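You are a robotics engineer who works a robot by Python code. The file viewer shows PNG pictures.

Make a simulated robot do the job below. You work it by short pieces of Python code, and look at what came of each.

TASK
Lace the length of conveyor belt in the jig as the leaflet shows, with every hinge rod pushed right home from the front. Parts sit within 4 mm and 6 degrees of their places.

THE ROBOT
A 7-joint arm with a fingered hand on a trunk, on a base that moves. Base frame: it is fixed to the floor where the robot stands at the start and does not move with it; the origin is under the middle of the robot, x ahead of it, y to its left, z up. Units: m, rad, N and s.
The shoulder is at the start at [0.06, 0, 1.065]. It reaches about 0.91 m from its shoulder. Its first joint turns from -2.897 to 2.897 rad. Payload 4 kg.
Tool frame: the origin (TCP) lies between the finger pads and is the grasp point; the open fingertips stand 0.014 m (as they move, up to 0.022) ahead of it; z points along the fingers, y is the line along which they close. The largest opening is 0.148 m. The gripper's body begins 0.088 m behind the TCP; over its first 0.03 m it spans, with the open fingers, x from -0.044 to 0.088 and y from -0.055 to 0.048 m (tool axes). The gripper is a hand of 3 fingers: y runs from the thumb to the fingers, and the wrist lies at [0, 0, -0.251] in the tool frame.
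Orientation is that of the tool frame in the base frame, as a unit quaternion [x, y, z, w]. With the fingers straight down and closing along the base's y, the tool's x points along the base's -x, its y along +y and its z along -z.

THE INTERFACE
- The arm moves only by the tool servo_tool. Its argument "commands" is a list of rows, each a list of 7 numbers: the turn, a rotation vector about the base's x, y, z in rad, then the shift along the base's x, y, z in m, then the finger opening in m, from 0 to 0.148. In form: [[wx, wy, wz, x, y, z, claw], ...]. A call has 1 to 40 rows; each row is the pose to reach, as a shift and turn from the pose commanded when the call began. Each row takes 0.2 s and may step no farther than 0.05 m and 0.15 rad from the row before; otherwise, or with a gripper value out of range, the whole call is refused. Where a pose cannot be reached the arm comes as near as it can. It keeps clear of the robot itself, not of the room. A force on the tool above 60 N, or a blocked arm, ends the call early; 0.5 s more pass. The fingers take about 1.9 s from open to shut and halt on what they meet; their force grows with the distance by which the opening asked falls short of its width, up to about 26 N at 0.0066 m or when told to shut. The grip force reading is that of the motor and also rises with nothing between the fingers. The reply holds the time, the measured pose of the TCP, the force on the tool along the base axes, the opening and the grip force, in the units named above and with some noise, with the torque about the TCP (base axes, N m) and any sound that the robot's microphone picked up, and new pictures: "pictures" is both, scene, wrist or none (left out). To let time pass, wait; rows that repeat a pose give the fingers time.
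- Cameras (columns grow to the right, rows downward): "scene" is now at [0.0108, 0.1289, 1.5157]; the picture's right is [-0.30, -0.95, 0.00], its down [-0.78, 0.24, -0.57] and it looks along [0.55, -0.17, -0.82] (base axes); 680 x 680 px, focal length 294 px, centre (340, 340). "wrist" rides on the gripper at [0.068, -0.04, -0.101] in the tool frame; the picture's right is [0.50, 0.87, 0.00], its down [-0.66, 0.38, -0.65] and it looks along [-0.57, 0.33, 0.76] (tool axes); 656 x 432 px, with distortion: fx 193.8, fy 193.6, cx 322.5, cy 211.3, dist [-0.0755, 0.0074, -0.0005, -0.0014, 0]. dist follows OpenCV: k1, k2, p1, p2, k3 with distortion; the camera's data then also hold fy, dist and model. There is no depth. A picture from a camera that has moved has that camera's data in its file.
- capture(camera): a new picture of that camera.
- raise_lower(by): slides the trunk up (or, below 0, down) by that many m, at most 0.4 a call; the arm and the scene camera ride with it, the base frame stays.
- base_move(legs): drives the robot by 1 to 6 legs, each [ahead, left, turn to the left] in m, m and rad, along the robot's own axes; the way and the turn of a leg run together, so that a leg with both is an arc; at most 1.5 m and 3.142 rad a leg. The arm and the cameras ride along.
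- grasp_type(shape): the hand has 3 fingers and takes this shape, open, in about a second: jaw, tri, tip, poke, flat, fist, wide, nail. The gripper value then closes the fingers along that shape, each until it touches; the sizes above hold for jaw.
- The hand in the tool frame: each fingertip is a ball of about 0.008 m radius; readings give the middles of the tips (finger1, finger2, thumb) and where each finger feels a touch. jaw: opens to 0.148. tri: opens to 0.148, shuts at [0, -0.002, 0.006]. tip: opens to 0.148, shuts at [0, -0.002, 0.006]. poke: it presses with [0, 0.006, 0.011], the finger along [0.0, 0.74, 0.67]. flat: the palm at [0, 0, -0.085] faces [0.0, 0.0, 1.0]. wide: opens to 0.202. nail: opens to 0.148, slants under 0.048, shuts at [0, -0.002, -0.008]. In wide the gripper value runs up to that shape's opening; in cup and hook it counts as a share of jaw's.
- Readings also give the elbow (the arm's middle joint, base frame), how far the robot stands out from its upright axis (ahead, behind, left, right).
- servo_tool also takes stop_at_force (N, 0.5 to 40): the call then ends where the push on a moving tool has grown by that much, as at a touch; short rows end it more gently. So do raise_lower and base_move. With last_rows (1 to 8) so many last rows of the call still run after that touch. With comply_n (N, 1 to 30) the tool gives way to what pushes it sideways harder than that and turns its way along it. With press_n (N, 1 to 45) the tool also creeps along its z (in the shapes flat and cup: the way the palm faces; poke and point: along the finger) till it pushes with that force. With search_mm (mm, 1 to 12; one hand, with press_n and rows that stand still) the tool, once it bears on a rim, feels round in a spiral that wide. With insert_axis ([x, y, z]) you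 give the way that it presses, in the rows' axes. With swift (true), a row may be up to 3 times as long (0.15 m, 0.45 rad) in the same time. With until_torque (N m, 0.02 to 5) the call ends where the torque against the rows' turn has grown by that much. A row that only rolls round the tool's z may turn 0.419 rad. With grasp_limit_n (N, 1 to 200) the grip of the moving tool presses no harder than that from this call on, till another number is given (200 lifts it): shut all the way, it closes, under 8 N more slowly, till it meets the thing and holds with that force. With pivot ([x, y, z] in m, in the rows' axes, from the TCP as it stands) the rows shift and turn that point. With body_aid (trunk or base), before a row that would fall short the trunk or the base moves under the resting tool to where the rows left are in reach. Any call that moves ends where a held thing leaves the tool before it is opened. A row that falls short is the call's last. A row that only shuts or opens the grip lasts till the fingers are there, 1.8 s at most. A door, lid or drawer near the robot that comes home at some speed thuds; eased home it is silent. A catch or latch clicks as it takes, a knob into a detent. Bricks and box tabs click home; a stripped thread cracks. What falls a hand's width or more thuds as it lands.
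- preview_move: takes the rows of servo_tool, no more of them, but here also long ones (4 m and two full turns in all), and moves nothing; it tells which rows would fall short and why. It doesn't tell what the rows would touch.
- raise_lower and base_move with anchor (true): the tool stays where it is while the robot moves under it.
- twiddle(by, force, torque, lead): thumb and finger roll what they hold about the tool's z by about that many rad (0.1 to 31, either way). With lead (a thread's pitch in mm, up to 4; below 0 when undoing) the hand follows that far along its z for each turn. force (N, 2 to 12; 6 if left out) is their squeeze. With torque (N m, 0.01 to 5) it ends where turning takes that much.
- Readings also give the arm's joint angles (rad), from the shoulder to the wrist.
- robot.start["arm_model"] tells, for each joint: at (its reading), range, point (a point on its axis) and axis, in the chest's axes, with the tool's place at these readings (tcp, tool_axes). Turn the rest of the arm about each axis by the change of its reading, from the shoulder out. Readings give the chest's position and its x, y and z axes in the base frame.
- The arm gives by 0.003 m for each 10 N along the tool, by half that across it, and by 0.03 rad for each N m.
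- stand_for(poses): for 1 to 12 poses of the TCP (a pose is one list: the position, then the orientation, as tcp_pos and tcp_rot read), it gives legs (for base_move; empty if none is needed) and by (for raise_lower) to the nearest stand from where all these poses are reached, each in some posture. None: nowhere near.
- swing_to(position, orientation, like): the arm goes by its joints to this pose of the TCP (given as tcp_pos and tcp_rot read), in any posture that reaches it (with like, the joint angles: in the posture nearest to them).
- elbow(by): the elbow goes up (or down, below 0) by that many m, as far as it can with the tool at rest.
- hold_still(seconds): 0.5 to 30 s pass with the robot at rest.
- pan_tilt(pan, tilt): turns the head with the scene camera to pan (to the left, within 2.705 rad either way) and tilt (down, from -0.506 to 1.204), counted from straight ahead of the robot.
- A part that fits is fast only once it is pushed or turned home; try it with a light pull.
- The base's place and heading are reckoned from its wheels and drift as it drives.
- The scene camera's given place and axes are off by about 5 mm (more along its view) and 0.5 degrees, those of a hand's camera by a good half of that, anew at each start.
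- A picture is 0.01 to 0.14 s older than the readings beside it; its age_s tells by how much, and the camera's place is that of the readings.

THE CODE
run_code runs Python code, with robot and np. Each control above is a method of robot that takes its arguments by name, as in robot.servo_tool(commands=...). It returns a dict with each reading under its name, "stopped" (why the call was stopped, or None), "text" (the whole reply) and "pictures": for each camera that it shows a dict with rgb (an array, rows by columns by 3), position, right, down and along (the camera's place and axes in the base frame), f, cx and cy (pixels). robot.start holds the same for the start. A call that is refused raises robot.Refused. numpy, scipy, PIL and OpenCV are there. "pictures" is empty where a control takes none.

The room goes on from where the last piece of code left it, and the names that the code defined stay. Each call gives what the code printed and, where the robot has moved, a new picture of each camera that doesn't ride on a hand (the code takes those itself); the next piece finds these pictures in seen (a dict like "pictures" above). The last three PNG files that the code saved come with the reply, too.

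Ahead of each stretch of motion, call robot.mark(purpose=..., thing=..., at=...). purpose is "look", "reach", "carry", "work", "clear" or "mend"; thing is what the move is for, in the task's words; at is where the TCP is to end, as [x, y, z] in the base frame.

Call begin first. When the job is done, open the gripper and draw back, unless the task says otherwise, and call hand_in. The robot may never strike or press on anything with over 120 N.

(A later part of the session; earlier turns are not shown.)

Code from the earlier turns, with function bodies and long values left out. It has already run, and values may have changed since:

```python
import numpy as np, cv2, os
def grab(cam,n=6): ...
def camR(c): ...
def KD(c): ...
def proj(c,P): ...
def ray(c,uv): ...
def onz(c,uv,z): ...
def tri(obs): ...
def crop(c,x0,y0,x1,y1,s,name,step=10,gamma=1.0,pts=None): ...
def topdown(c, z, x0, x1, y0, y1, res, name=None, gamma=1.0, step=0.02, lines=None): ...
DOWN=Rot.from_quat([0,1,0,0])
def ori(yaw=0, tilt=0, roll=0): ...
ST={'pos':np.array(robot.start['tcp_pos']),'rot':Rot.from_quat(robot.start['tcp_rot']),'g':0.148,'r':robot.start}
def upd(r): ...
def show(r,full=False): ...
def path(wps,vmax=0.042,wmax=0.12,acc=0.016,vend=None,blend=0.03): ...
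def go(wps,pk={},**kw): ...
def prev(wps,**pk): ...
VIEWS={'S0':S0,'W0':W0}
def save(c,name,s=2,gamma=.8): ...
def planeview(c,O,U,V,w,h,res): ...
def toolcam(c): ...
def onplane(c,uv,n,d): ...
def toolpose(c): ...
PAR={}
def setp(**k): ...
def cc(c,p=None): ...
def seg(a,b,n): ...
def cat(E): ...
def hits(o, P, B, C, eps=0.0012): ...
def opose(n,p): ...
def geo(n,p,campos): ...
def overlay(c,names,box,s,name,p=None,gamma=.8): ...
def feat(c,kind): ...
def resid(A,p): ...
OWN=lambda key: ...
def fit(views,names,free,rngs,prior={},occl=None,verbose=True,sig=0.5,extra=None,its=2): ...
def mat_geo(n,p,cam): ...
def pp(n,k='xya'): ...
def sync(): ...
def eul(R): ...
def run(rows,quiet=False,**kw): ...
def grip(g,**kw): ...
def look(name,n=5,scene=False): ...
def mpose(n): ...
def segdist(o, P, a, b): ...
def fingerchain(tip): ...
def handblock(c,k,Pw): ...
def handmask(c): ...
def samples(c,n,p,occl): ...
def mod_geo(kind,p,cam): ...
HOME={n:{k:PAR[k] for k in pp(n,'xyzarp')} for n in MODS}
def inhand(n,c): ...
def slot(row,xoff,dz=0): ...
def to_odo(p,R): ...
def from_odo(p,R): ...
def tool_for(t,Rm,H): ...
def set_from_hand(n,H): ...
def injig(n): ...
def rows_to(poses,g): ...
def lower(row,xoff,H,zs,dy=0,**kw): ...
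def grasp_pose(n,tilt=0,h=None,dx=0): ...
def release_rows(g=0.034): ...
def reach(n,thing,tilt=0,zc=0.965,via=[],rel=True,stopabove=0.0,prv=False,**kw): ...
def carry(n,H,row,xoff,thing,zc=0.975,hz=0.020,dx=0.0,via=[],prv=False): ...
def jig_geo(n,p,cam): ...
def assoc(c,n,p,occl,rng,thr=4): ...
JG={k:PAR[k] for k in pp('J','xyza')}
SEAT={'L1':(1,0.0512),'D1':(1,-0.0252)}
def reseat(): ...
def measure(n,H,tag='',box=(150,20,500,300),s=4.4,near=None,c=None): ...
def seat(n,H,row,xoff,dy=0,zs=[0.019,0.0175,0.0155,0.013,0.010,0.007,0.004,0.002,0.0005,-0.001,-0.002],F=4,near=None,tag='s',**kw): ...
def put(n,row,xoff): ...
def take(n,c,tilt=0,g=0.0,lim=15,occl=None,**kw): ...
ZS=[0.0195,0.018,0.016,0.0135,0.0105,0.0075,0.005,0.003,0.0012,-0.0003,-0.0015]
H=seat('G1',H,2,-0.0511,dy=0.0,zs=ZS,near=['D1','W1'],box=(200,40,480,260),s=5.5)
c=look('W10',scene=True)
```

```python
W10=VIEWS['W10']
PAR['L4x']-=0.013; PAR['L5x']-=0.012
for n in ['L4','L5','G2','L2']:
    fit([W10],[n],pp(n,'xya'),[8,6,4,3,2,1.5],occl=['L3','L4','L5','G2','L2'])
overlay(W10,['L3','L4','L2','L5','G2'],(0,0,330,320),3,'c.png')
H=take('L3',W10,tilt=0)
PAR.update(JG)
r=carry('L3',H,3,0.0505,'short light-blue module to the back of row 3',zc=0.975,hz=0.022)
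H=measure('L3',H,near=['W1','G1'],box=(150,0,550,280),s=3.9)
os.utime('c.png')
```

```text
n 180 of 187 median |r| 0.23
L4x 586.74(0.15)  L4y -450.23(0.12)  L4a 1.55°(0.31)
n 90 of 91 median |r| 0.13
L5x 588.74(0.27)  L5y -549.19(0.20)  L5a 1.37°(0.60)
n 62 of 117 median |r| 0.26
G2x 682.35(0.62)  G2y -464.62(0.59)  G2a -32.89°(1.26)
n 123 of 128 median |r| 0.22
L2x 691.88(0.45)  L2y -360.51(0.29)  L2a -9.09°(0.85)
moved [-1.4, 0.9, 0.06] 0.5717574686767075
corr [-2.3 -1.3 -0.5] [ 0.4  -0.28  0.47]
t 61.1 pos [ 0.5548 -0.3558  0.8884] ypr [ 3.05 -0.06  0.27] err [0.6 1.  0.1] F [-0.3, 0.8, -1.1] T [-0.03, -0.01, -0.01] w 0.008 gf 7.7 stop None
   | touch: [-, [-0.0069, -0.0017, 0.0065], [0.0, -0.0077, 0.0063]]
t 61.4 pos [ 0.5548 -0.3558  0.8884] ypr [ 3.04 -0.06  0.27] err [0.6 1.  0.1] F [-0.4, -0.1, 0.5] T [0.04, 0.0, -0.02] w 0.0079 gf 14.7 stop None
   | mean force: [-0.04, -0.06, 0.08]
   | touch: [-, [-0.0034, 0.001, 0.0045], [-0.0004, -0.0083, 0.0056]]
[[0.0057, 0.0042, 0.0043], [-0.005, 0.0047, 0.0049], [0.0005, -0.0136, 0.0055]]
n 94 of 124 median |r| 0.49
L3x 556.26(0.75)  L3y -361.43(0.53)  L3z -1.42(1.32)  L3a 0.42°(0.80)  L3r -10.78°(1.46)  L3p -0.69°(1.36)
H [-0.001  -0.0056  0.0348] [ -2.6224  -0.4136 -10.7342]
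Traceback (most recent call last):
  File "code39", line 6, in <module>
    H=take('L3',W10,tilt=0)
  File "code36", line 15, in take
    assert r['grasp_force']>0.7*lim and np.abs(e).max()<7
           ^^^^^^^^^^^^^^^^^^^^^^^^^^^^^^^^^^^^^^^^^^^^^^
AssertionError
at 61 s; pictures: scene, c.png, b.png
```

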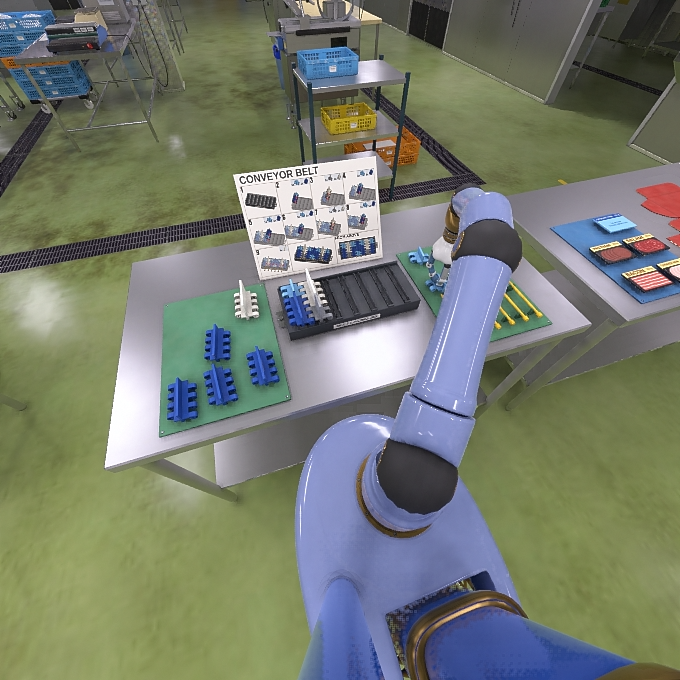

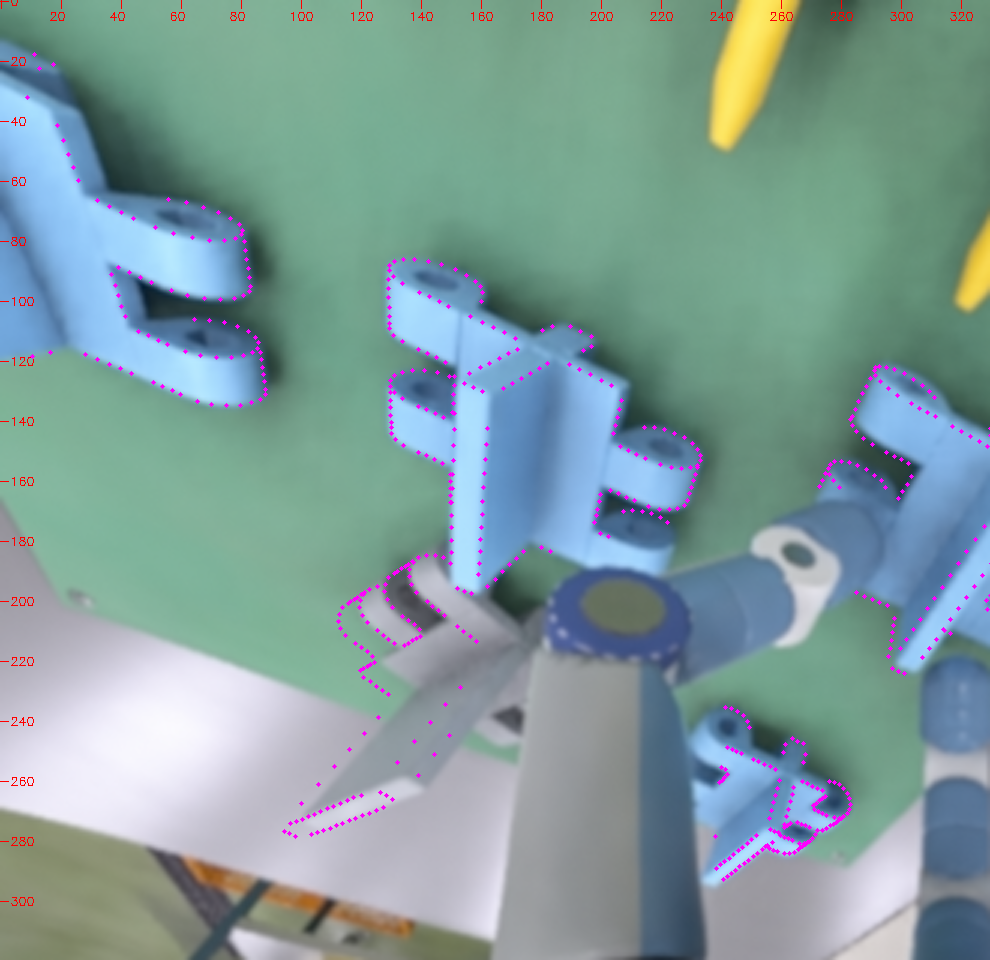

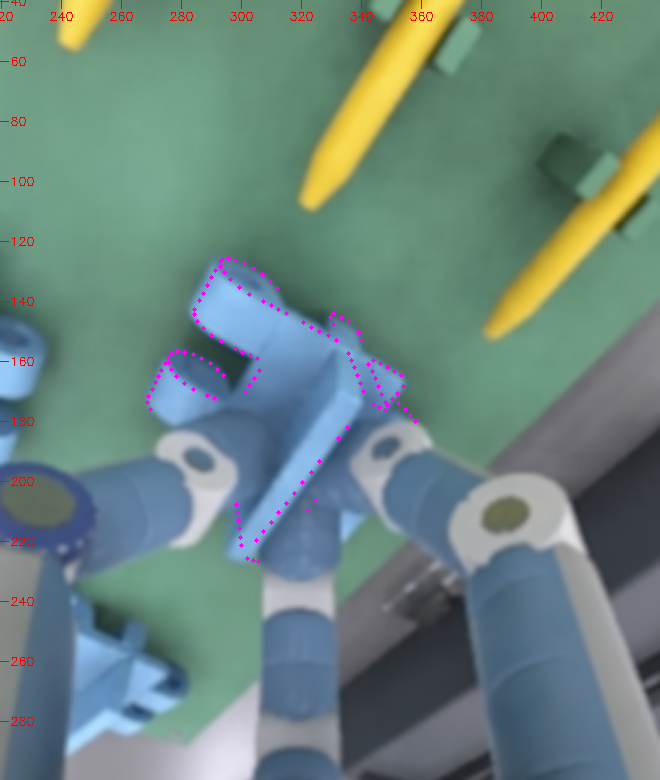

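```python
def score(c,n,occl):
    A=assoc(c,n,PAR,occl,1.5)
    if A is None: return 0
    r=resid(A,PAR); return float((A['w']*np.exp(-0.5*(r/0.6)**2)).sum()/A['nv'])
def fit_multi(c,n,occl,keys='xyzarp',starts=None,pri=None):
    b={k:PAR[k] for k in pp(n,'xyzarp')}; best=None
    pri=pri or {n+'r':(b[n+'r'],0.04),n+'p':(b[n+'p'],0.03),n+'z':(b[n+'z'],0.002)}
    for dx,dy,da in starts or [(0,0,0),(0,-0.002,0),(0,0.002,0),(0.002,0,0),(-0.002,0,0),(0,-0.001,0.05),(0,-0.001,-0.05)]:
        PAR.update(b); PAR[n+'x']+=dx; PAR[n+'y']+=dy; PAR[n+'a']+=da
        fit([c],[n],pp(n,keys),[3,2,1.5,1.5],occl=occl,verbose=False,prior=pri); s=score(c,n,occl)
        if best is None or s>best[0]: best=(s,{k:PAR[k] for k in b})
    PAR.update(best[1]); print(n,'score %.2f'%best[0]); return best[0]
PAR.update(HOME['L3']); fit([W10],['L3'],pp('L3','xya'),[3,2,1.5],verbose=False)
c=VIEWS['GL3']; fit_multi(c,'L3',['L3']); H=inhand('L3',c); print('H',H[0],(DOWN*H[1]).as_euler('ZYX',degrees=True)); overlay(c,['L3'],(240,100,400,260),6,'b.png')
PAR['G2x']+=0.004; PAR['G2y']+=0.004; fit_multi(W10,'G2',['G2','L4'],keys='xya'); print([PAR[k] for k in pp('G2')]); overlay(W10,['G2','L4'],(80,160,220,300),5,'c.png')
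```

```text
L3 score 0.79
H [-0.0015 -0.0039  0.0334] [-0.2228 -0.8482  0.6454]
G2 score 0.19
[np.float64(0.6848291594730482), np.float64(-0.462507221916732), np.float64(-0.5952348067881678)]
at 61 s; pictures: b.png, c.png
```

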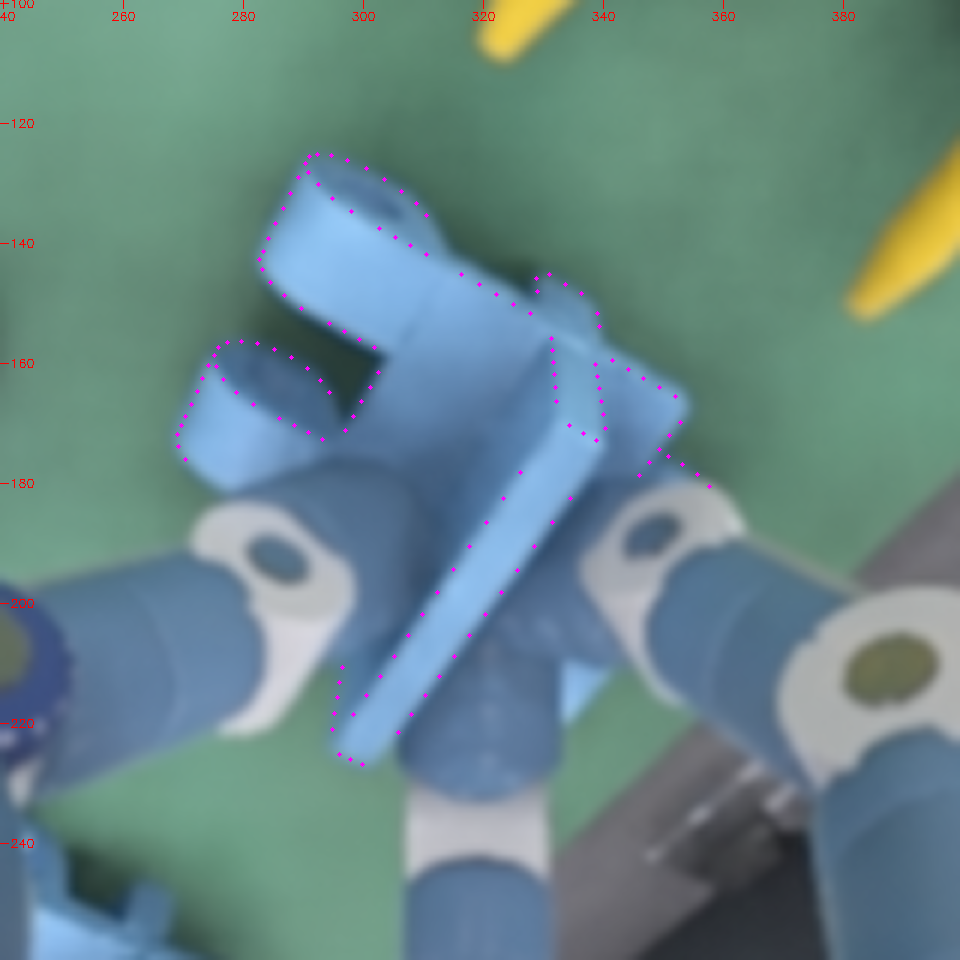

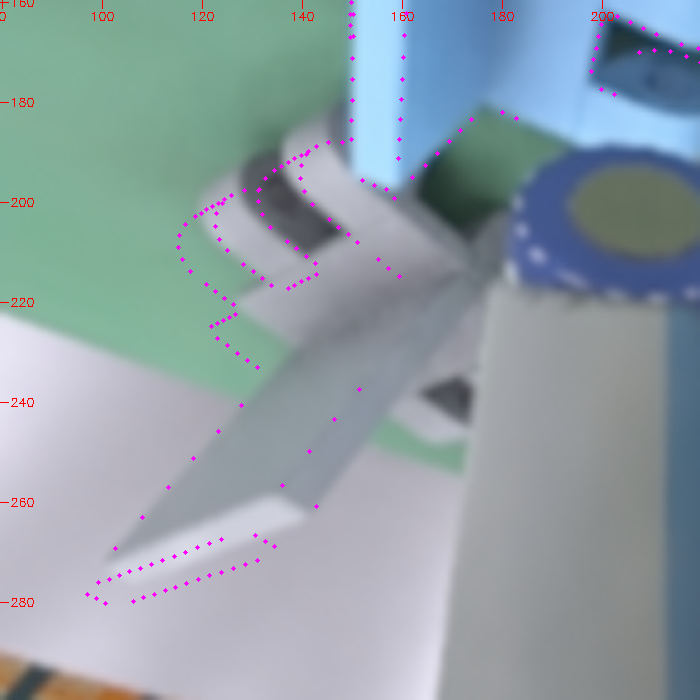

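```python
fit_multi(W10,'G2',['G2','L4'],keys='xya',starts=[(dx,dy,0) for dx in(-0.012,-0.008,-0.004) for dy in (0,0.004,0.008)]); print([PAR[k] for k in pp('G2')]); overlay(W10,['G2','L4'],(80,160,220,300),4,'c.png')
def measure(n,H,tag='',box=(150,20,500,300),s=4.4,near=None,c=None):
    c=c or look('H'+n+tag); PAR.update(JG); reseat(); set_from_hand(n,H)
    occ=['J',n]+[m for m in SEAT if abs(PAR[m+'y']-PAR[n+'y'])<0.16]
    fit_multi(c,n,[n]+[m for m in occ if m!=n and abs(PAR[m+'y']-PAR[n+'y'])<0.06]); H2=inhand(n,c)
    pri={'Ja':(JG['Ja'],0.003),'Jx':(JG['Jx'],0.001),'Jy':(JG['Jy'],0.001),'Jz':(JG['Jz'],0.001)}
    fit([c],['J'],pp('J','xyza'),[4,3,2,1.5],occl=occ,prior=pri); reseat()
    for m in near or []:
        A=fit([c],[m],pp(m,'xya'),[3,2,1.5],occl=occ,verbose=False,prior={m+'a':(PAR[m+'a'],0.01),m+'x':(PAR[m+'x'],0.002),m+'y':(PAR[m+'y'],0.001)}); print('  ',m,injig(m),'n',len(A[0]['idx']) if A else 0)
    print('held',n,injig(n))
    overlay(c,['J',n]+list(near or []),box,s,'a.png')
    return H2
def take(n,c,tilt=0,g=0.0,lim=15,occl=None,**kw):
    b=dict(PAR)
    fit([c],[n],pp(n,'xyza'),[6,4,3],occl=[n],verbose=False,prior={n+'z':(PAR[n+'z'],0.002)})
    s=fit_multi(c,n,[n],keys='xyza'); assert s>0.5
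    print('moved',[round(float(PAR[k]-b[k])*1e3,2) for k in pp(n,'xyz')],np.degrees(PAR[n+'a']-b[n+'a']))
    p,R=grasp_pose(n,tilt,**kw); d=p-ST['pos']; print('corr',np.round(d*1e3,1),np.round(eul(R)-eul(ST['rot']),2))
    assert np.linalg.norm(d)<0.008 and abs(eul(R)[0]-eul(ST['rot'])[0])<7
    robot.mark(purpose='reach',thing='module: close on its rib',at=p.tolist())
    a=rows_to([(p,R)],0.030)[0]; b=a[:6]+[g]
    r=run([a,b],grasp_limit_n=lim)
    if r['grasp_force']<0.8*lim: r=grip(g)
    print(r['fingertips'])
    c=look('G'+n); s=fit_multi(c,n,[n]); H=inhand(n,c)
    e=(ori(0,tilt)*H[1]).as_euler('ZYX',degrees=True)
    print('H',H[0],e); overlay(c,[n],(220,40,440,300),3,'b.png')
    assert r['grasp_force']>0.7*lim and np.abs(e).max()<7 and s>0.45
    return H
PAR.update(JG)
r=carry('L3',H,3,0.0505,'short light-blue module to the back of row 3',zc=0.975,hz=0.022)
H=measure('L3',H,near=['W1','G1'],box=(150,0,550,280),s=3.9)
```

```text
G2 score 0.81
[np.float64(0.6717977164080443), np.float64(-0.4578435077242875), np.float64(-0.5716018360471123)]
t 65.0 pos [ 0.6316 -0.0149  0.9423] ypr [ 0.03 -0.57 -0.91] err [-0.4  1.7 -0.7] F [-0.7, 0.0, 0.4] T [-0.01, -0.01, -0.02] w 0.0078 gf 14.8 stop None
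   | touch: [-, -, [0.0006, -0.0075, 0.0044]]
L3 score 0.75
n 94 of 139 median |r| 0.10
Jx 582.76(0.42)  Jy -70.24(0.13)  Jz 886.72(0.33)  Ja 0.10°(0.13)
   W1 row 2 x 23.82 dy -0.54 z 1.00 yaw -0.01 pitch 0.00 roll 0.00 n 130
   G1 row 2 x -51.72 dy -0.72 z 1.00 yaw -0.01 pitch 0.00 roll 0.00 n 112
held L3 row 3 x 49.98 dy 0.79 z 22.70 yaw -0.59 pitch -0.25 roll 0.85
at 65 s; pictures: scene, c.png, a.png
```

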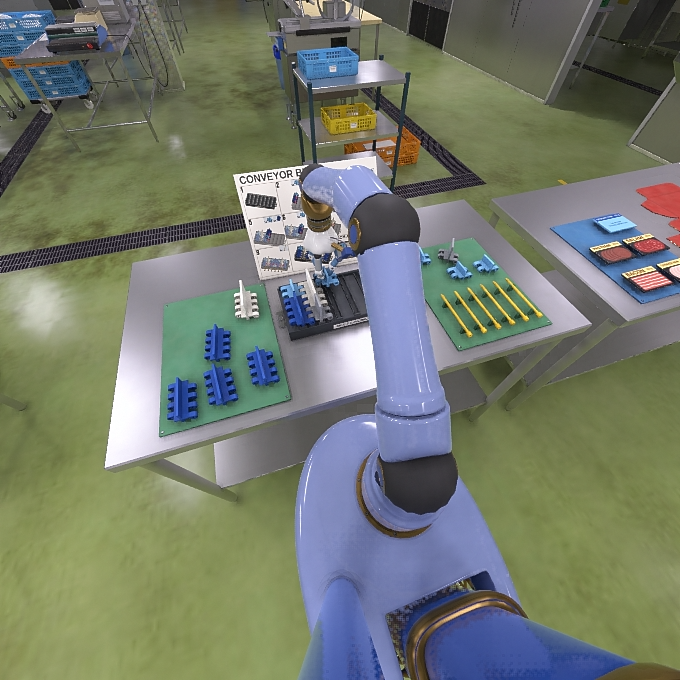

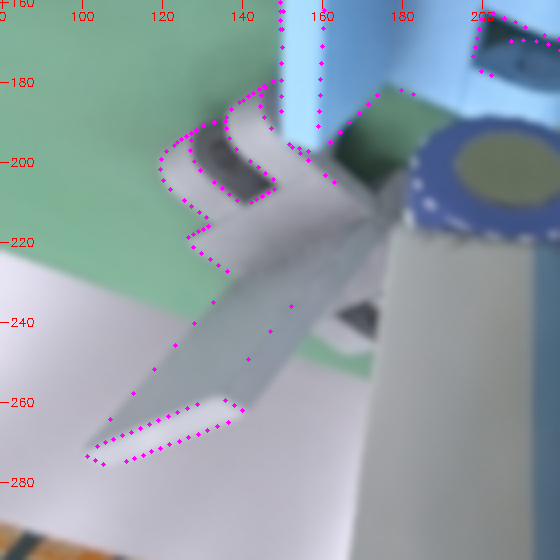

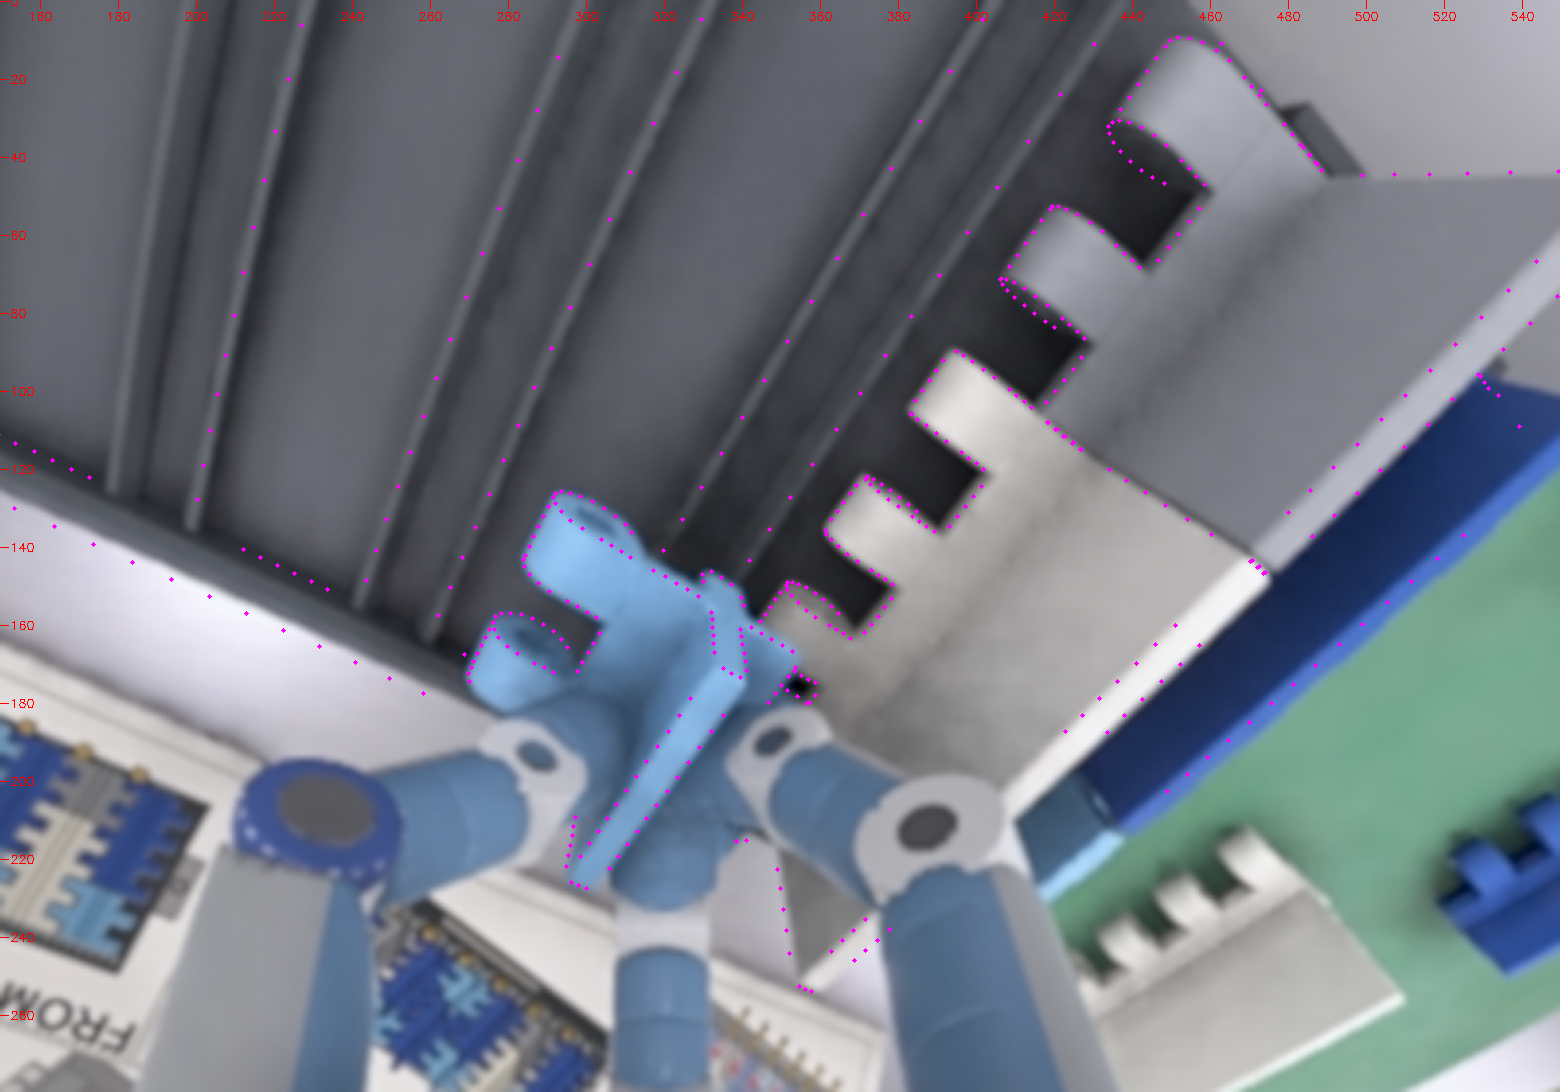

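```python
H=seat('L3',H,3,0.0495,dy=-0.0002,zs=ZS,near=['W1','G1'],box=(200,40,480,260),s=5.5)
```

```text
t 67.6 pos [ 0.6321 -0.0161  0.9211] ypr [ 0.58 -1.6  -1.07] err [0.6 1.  2.3] F [-0.5, 0.5, 3.1] T [-0.02, -0.02, 0.0] w 0.0081 gf 15.0 stop None
   | touch: [-, -, [0.0004, -0.0077, 0.0053]]
L3 score 0.78
n 122 of 125 median |r| 0.10
Jx 582.44(0.23)  Jy -71.34(0.11)  Jz 887.73(0.22)  Ja 0.08°(0.09)
   W1 row 2 x 25.56 dy -0.19 z 1.00 yaw 0.22 pitch 0.00 roll 0.00 n 120
   G1 row 2 x -49.86 dy -0.73 z 1.00 yaw -0.14 pitch 0.00 roll 0.00 n 116
held L3 row 3 x 50.73 dy -0.00 z 0.67 yaw 0.42 pitch -0.00 roll -0.51
at 68 s; pictures: scene, a.png
```

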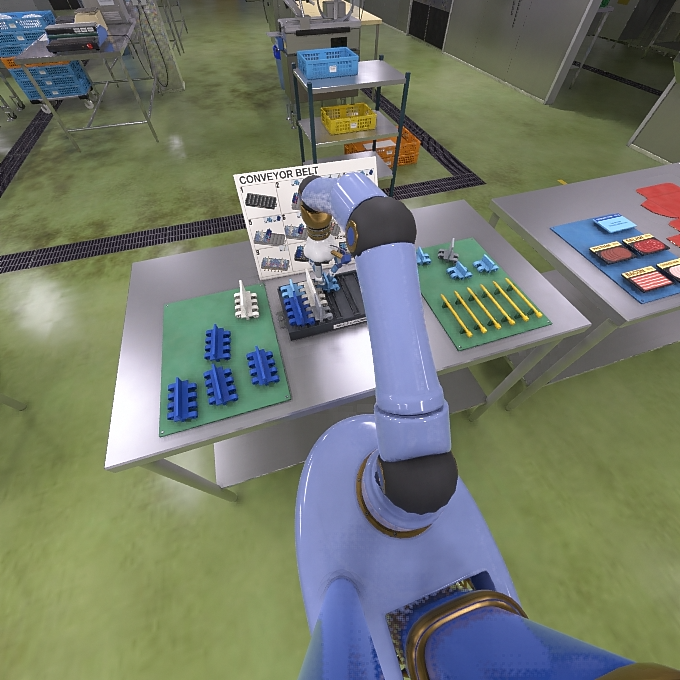

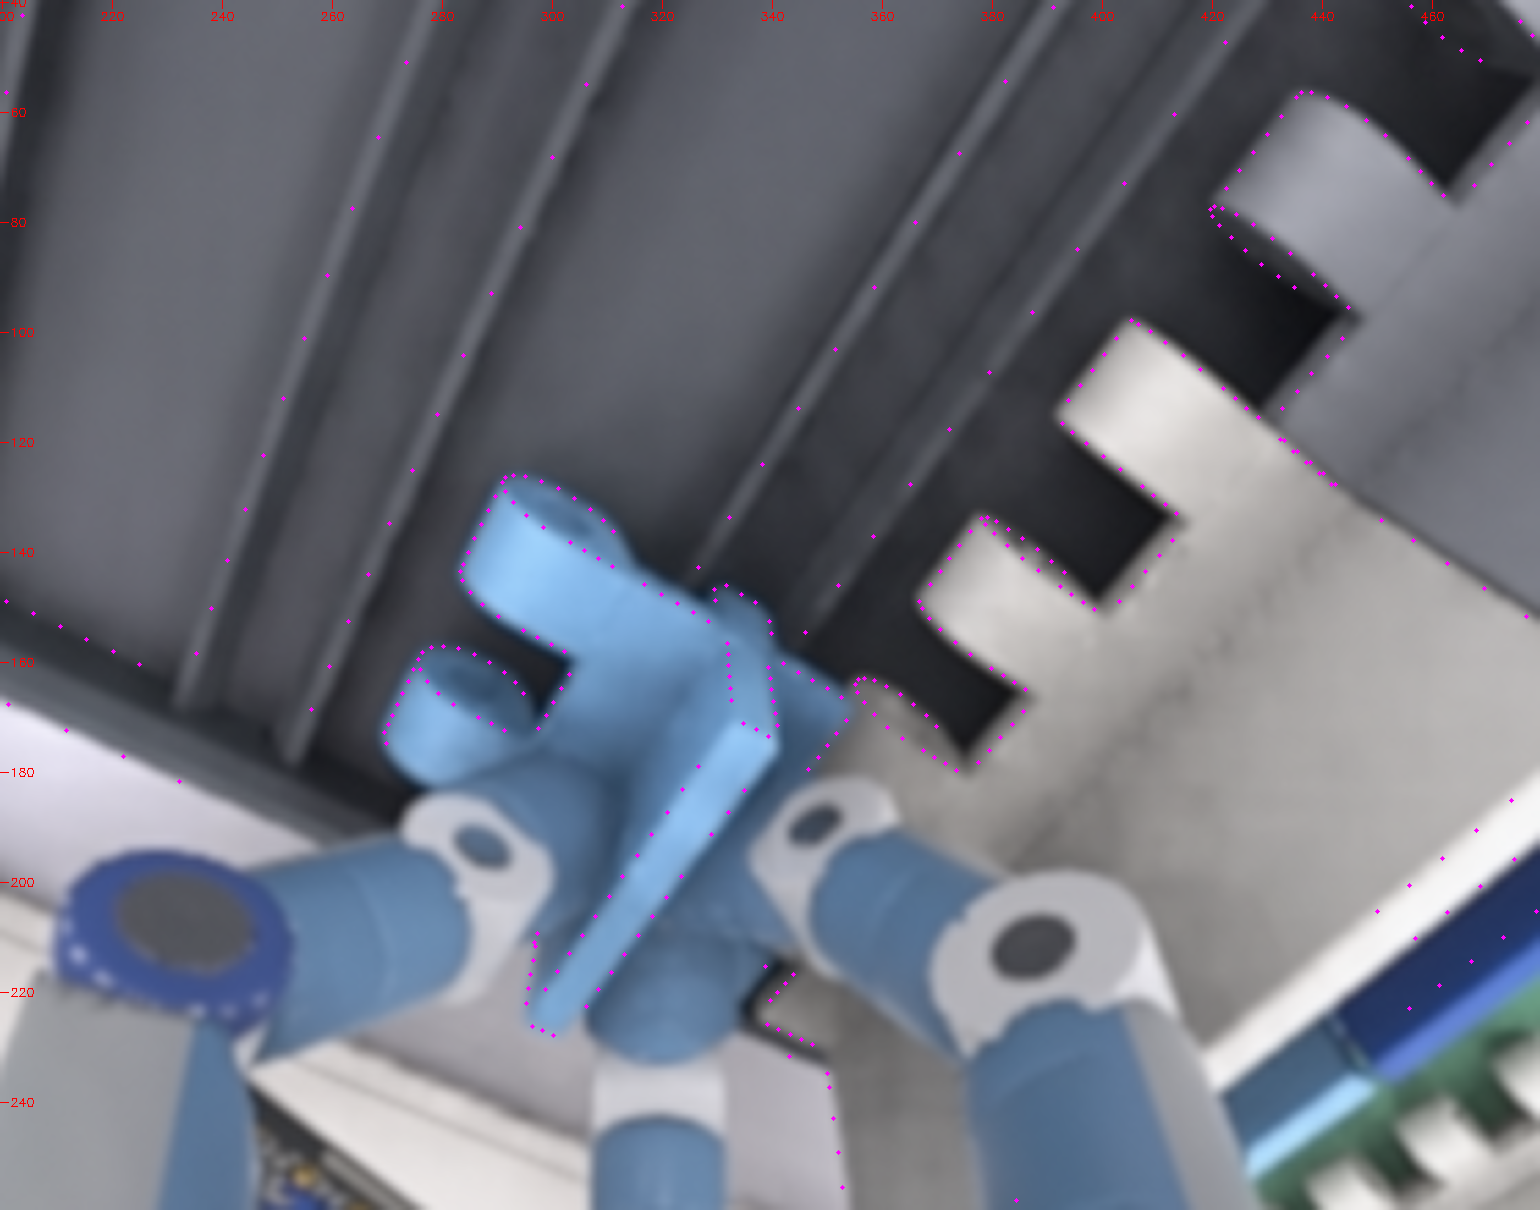

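```python
SEAT['L3']=(3,0.0507); PAR.update(JG); reseat()
PAR['D2x']+=0.001; PAR['D2y']-=0.0015
r=reach('D2','long dark-blue module for row 3',tilt=0,zc=0.99)
c=look('W11',scene=True)
H=take('D2',c,tilt=0)
PAR.update(JG)
r=carry('D2',H,3,-0.0254,'long dark-blue module to the front of row 3',zc=1.005,hz=0.022,dx=-0.003)
H=measure('D2',H,near=['W1','G1','L3'],box=(150,20,550,300),s=3.9)
```

```text
t 73.5 pos [0.5359 0.318  0.8877] ypr [-5.03 -0.05 -0.06] err [-1.6  1.6  1.2] F [-0.2, -0.3, 1.6] T [0.01, 0.01, -0.02] w 0.0397 gf 0.1 stop None
   | touch: [[0.0248, 0.011, 0.0148], -, -]
miss [-2.2  0.6 -1.1] [ 0.17 -0.05 -0.06]
D2 score 0.79
moved [-0.43, 0.01, 0.27] -0.14430275003984155
corr [ 1.7 -0.6  1.4] [-0.32  0.05  0.06]
t 75.2 pos [0.5389 0.3177 0.8883] ypr [-5.51 -0.04 -0.07] err [-0.4  1.9  0.4] F [0.1, 0.6, -0.3] T [0.0, 0.0, -0.02] w 0.0085 gf 2.7 stop None
   | touch: [-, [-0.0082, -0.0004, 0.0078], [-0.0002, -0.0071, 0.0064]]
t 75.8 pos [0.5389 0.3176 0.8881] ypr [-5.51 -0.05 -0.08] err [-0.4  1.8  0.2] F [0.2, -0.3, -1.1] T [0.0, 0.01, 0.02] w 0.0086 gf 14.9 stop None
   | mean force: [-0.08, 0.0, 0.04]
   | touch: [-, [-0.0027, 0.0015, 0.0048], [0.0005, -0.0077, 0.0046]]
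[[0.0064, 0.0034, 0.0042], [-0.0051, 0.0034, 0.0036], [0.0001, -0.0116, 0.0047]]
D2 score 0.77
H [ 0.0003 -0.0027  0.0324] [-0.2803 -0.5863  1.6713]
t 79.5 pos [ 0.5562 -0.0171  0.9425] ypr [ 0.49 -1.62 -0.67] err [0.6 1.1 0.8] F [0.3, -1.3, -1.9] T [0.0, 0.0, 0.0] w 0.008 gf 14.7 stop None
   | touch: [-, [-0.003, 0.0008, 0.0052], [0.0001, -0.0071, 0.0048]]
D2 score 0.76
n 188 of 192 median |r| 0.14
Jx 582.87(0.15)  Jy -70.91(0.18)  Jz 887.49(0.26)  Ja 0.12°(0.08)
   W1 row 2 x 25.65 dy 0.21 z 1.00 yaw -0.05 pitch 0.00 roll 0.00 n 35
   G1 row 2 x -50.60 dy -0.28 z 1.00 yaw 0.08 pitch 0.00 roll 0.00 n 50
   L3 row 3 x 50.56 dy 0.30 z 1.00 yaw 0.05 pitch 0.00 roll 0.00 n 59
held D2 row 3 x -26.96 dy -0.43 z 22.94 yaw -1.88 pitch 0.30 roll 0.38
at 80 s; pictures: scene, b.png, a.png
```

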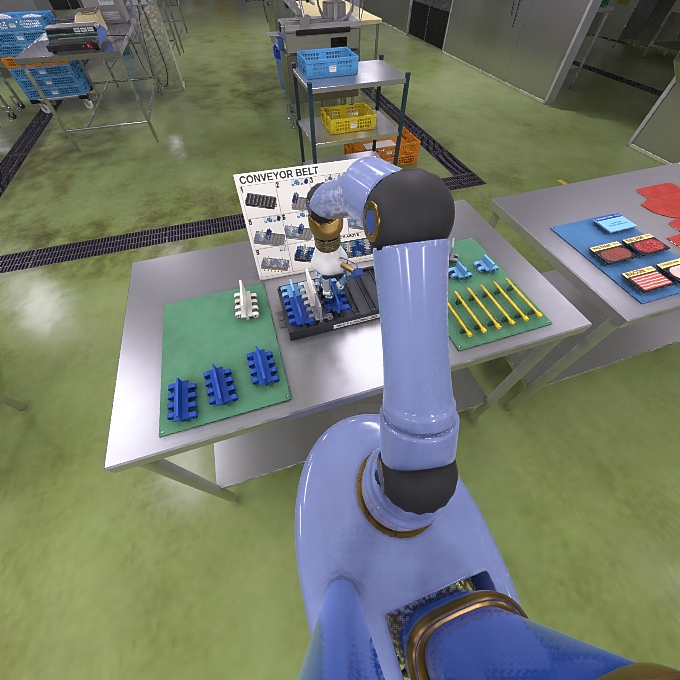

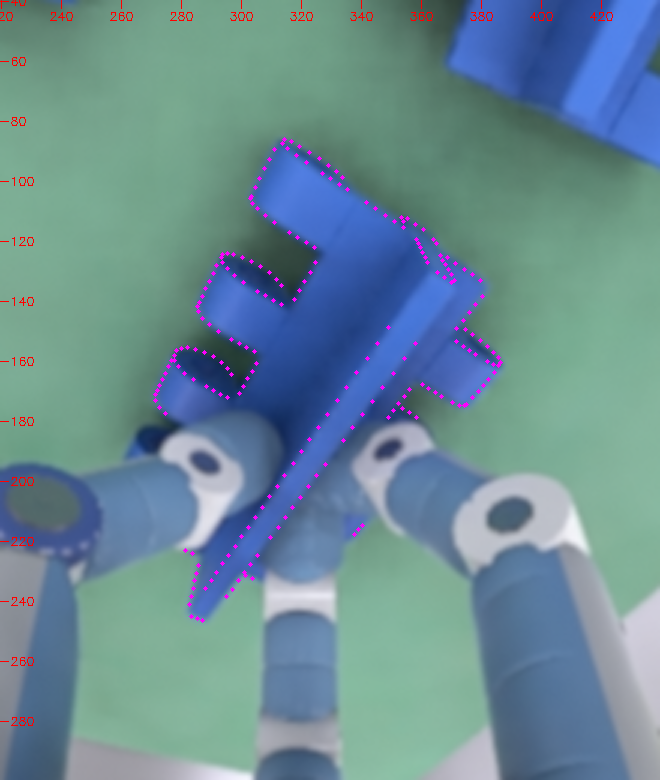

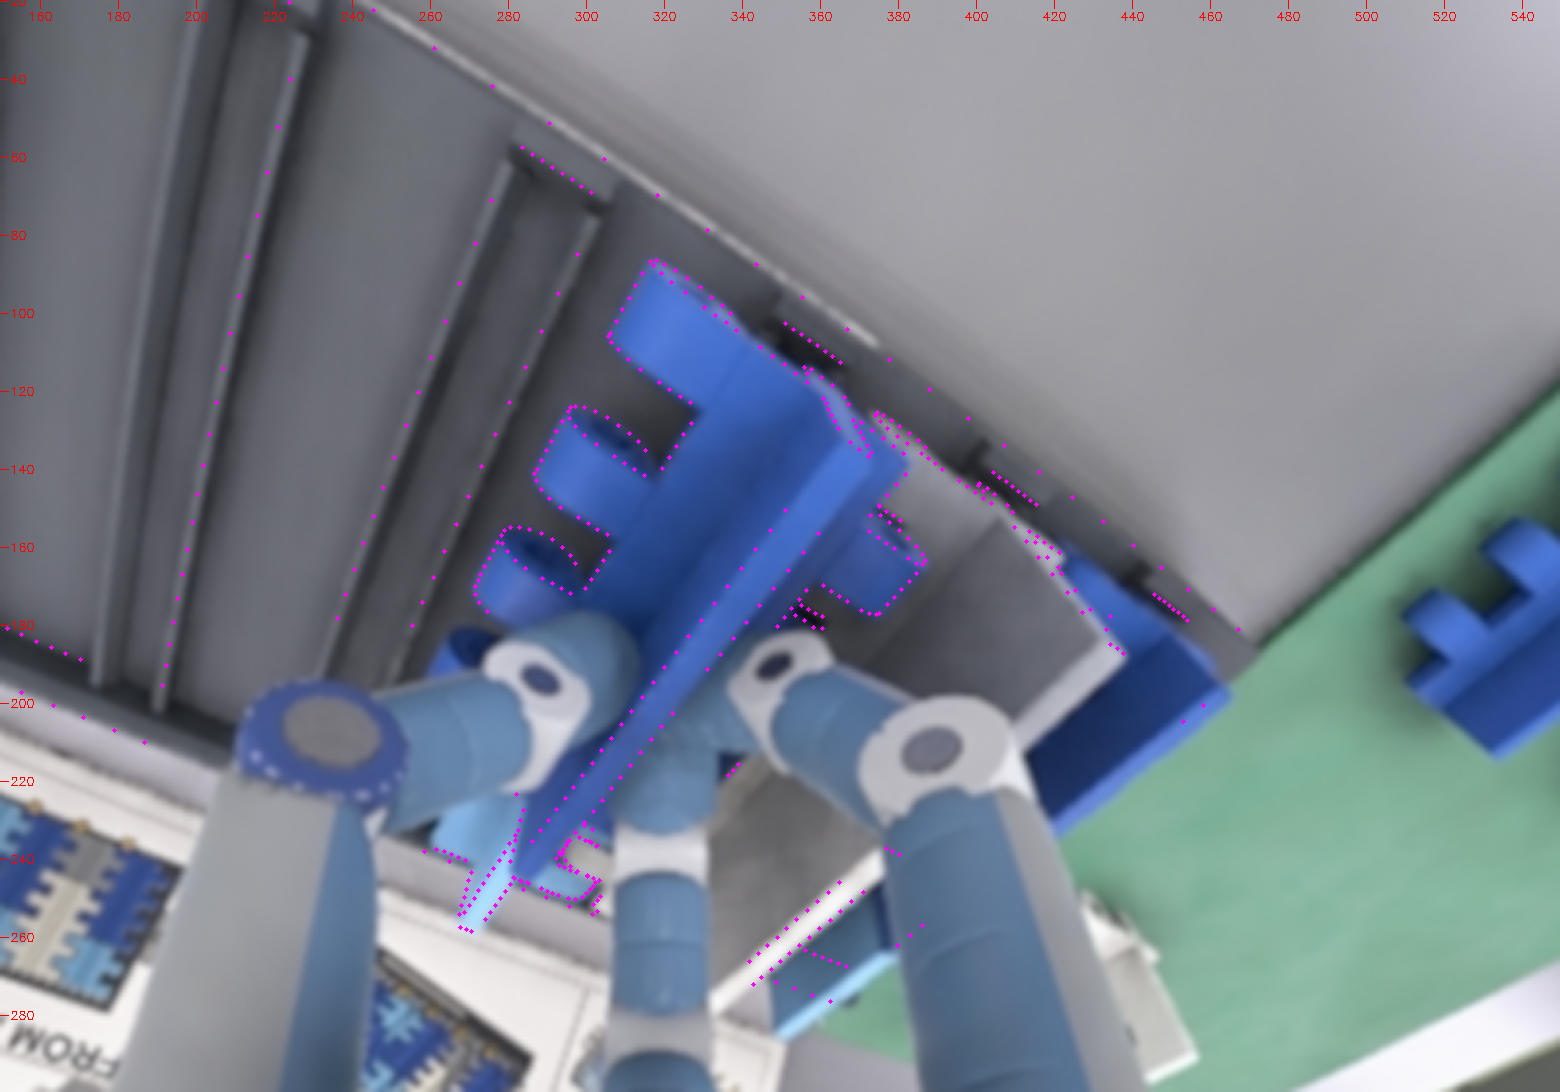

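```python
def grasp_pose(n,tilt=0,h=None,dx=0):
    t,R=opose(n,PAR); zd=2*PAR['Rk']; h=h or (0.035 if n[0] in 'WG' else 0.014)
    Rt=ori(np.degrees(PAR[n+'a']),tilt)
    ball=t+R@np.array([dx,0.0028,zd+h]); return to_odo(ball-Rt.apply([0,0,0.006]),Rt)
H=seat('D2',H,3,-0.0255,dy=0.0,zs=ZS,near=['W1','G1','L3'],box=(200,40,480,280),s=5.5)
```

```text
t 82.2 pos [ 0.5576 -0.0162  0.9208] ypr [ 2.33 -1.87 -0.15] err [0. 0. 0.] F [0.0, 0.6, 0.4] T [0.01, -0.04, 0.01] w 0.0082 gf 15.4 stop stopped in row 11: the force on the tool changed by as much as was asked; the commanded pose now lies on the row's line, as far along as the tool got
   | touch: [-, [-0.0038, 0.0011, 0.0052], [-0.0001, -0.0074, 0.0048]]
   | stopped in row 11: the force on the tool changed by as much as was asked; the commanded pose now lies on the row's line, as far along as the tool got
D2 score 0.74
n 161 of 169 median |r| 0.16
Jx 582.71(0.15)  Jy -70.40(0.17)  Jz 888.15(0.23)  Ja 0.12°(0.09)
   W1 row 2 x 25.40 dy -0.11 z 1.00 yaw -0.00 pitch 0.00 roll 0.00 n 49
   G1 row 2 x -50.51 dy -0.48 z 1.00 yaw 0.21 pitch 0.00 roll 0.00 n 66
   L3 row 3 x 50.57 dy -0.00 z 1.00 yaw 0.14 pitch 0.00 roll 0.00 n 80
held D2 row 3 x -24.90 dy -0.25 z 0.77 yaw -0.17 pitch -0.13 roll -0.28
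at 82 s; pictures: scene, a.png
```

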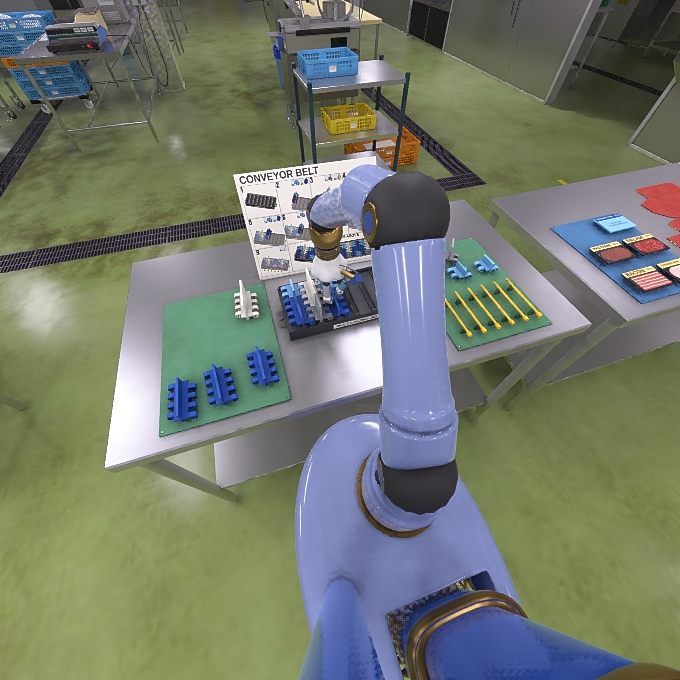

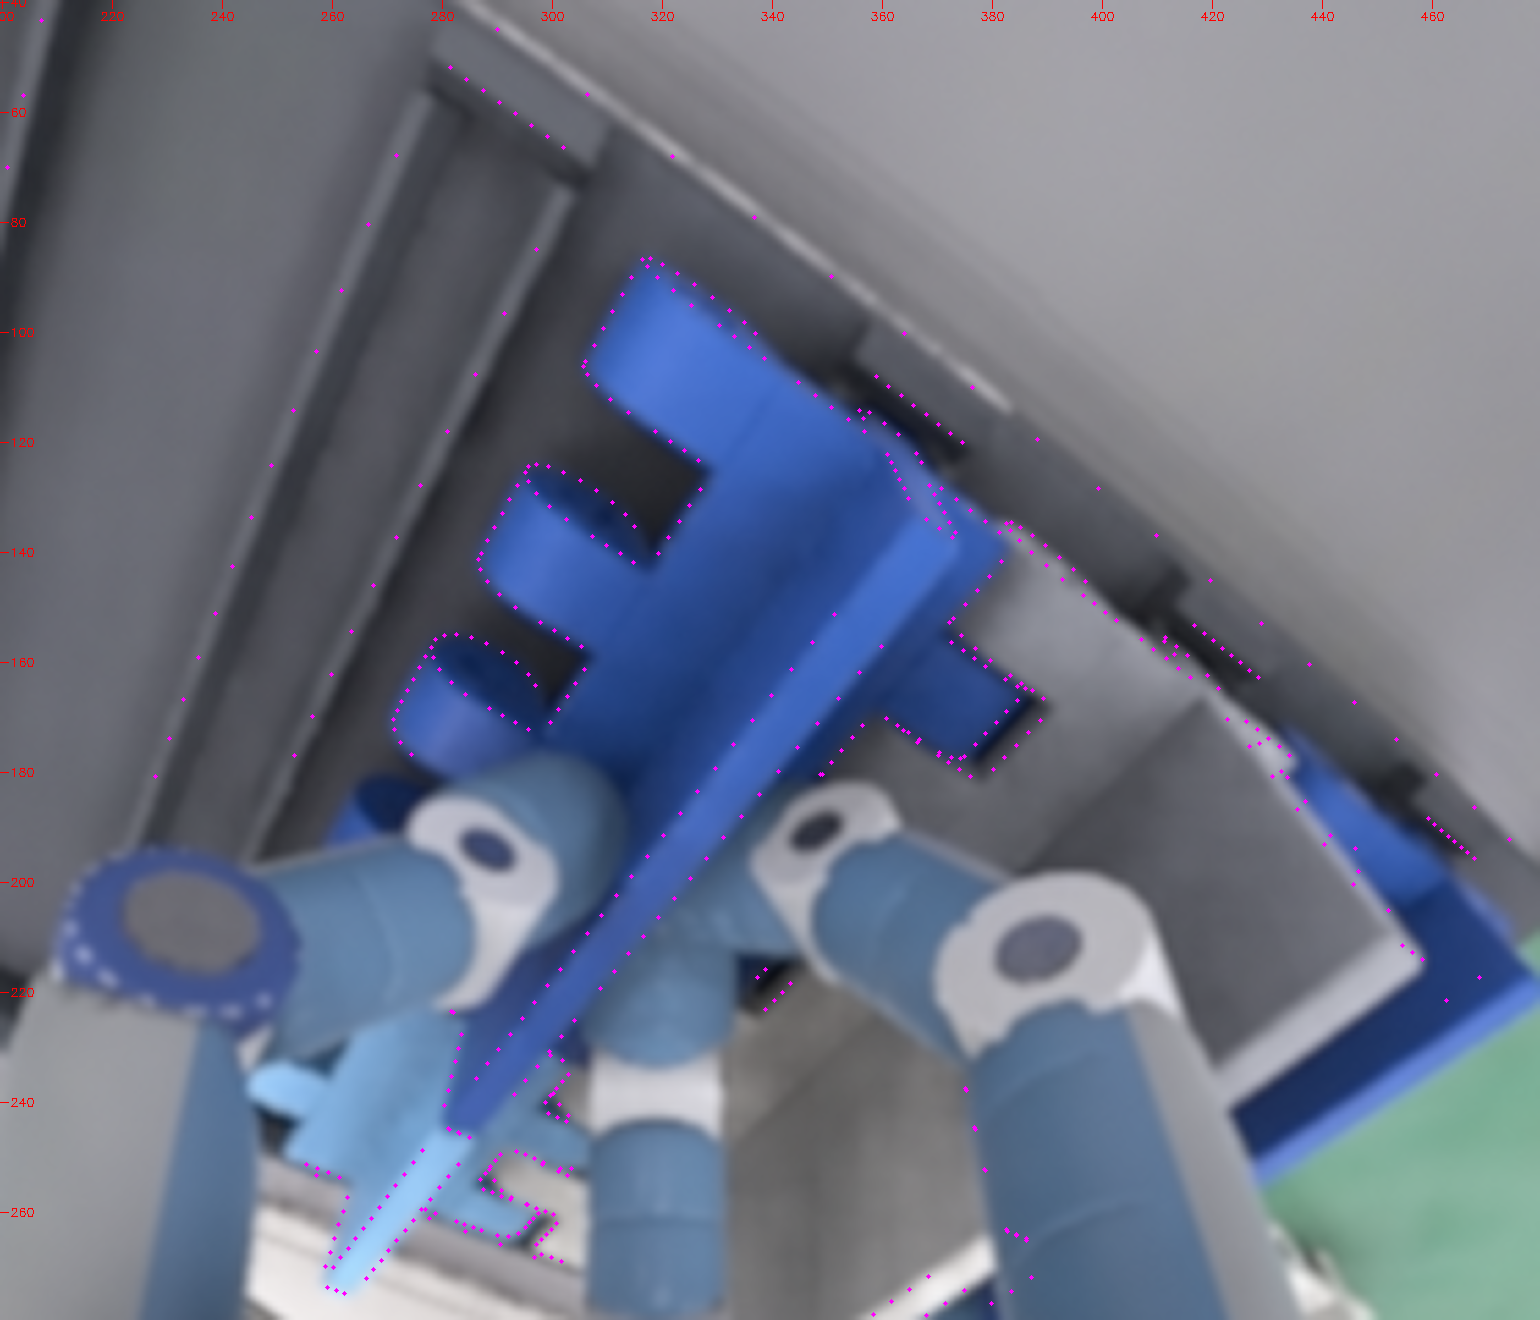

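```python
SEAT['D2']=(3,-0.0250); PAR.update(JG); reseat()
PAR['D3x']+=0.001; PAR['D3y']-=0.001
r=reach('D3','long dark-blue module for row 4',tilt=0,zc=0.99)
c=look('W12',scene=True)
H=take('D3',c,tilt=0)
PAR.update(JG)
r=carry('D3',H,4,0.0254,'long dark-blue module to the back of row 4',zc=1.005,hz=0.022)
H=measure('D3',H,near=['D2','L3'],box=(150,20,550,300),s=3.9)
```

```text
t 88.1 pos [0.3964 0.4096 0.8891] ypr [ 0.46 -0.35 -0.06] err [-0.2 -0.4 -1.2] F [-0.3, 0.8, -0.3] T [0.0, 0.0, 0.02] w 0.0379 gf 0.1 stop None
miss [-0.2 -0.4 -1.2] [-0.05 -0.35 -0.06]
D3 score 0.79
moved [0.33, 0.86, -0.34] -0.22817005686834985
corr [0.6 1.3 0.9] [-0.18  0.35  0.06]
t 90.0 pos [0.3971 0.4119 0.8889] ypr [0.48 0.15 0.17] err [-0.1  0.6 -2.2] F [-0.4, -0.3, -1.0] T [-0.03, 0.01, 0.01] w 0.0035 gf 15.2 stop None
   | touch: [[0.0023, 0.0027, 0.0054], [-0.0029, 0.0022, 0.0044], [0.0003, -0.0068, 0.0058]]
[[0.0061, 0.0052, 0.0055], [-0.0062, 0.0047, 0.0052], [0.0004, -0.0122, 0.0062]]
D3 score 0.78
H [-0.0002 -0.0029  0.0351] [ 0.1998 -0.3086  0.3962]
t 94.7 pos [ 0.6072 -0.0694  0.9474] ypr [-0.24 -0.4  -0.58] err [-1.4 -1.2  0.4] F [-0.2, -0.5, -0.5] T [-0.03, 0.0, -0.02] w 0.0039 gf 14.5 stop None
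   | touch: [-, -, [-0.0004, -0.0067, 0.0072]]
D3 score 0.71
n 154 of 155 median |r| 0.13
Jx 583.70(0.17)  Jy -71.14(0.13)  Jz 887.82(0.25)  Ja 0.01°(0.08)
   D2 row 3 x -25.51 dy -0.28 z 1.00 yaw 0.33 pitch 0.00 roll 0.00 n 181
   L3 row 3 x 50.83 dy 0.58 z 1.00 yaw 0.05 pitch 0.00 roll 0.00 n 32
held D3 row 4 x 23.45 dy -0.27 z 24.84 yaw 0.71 pitch 0.02 roll 1.83
at 95 s; pictures: scene, b.png, a.png
```

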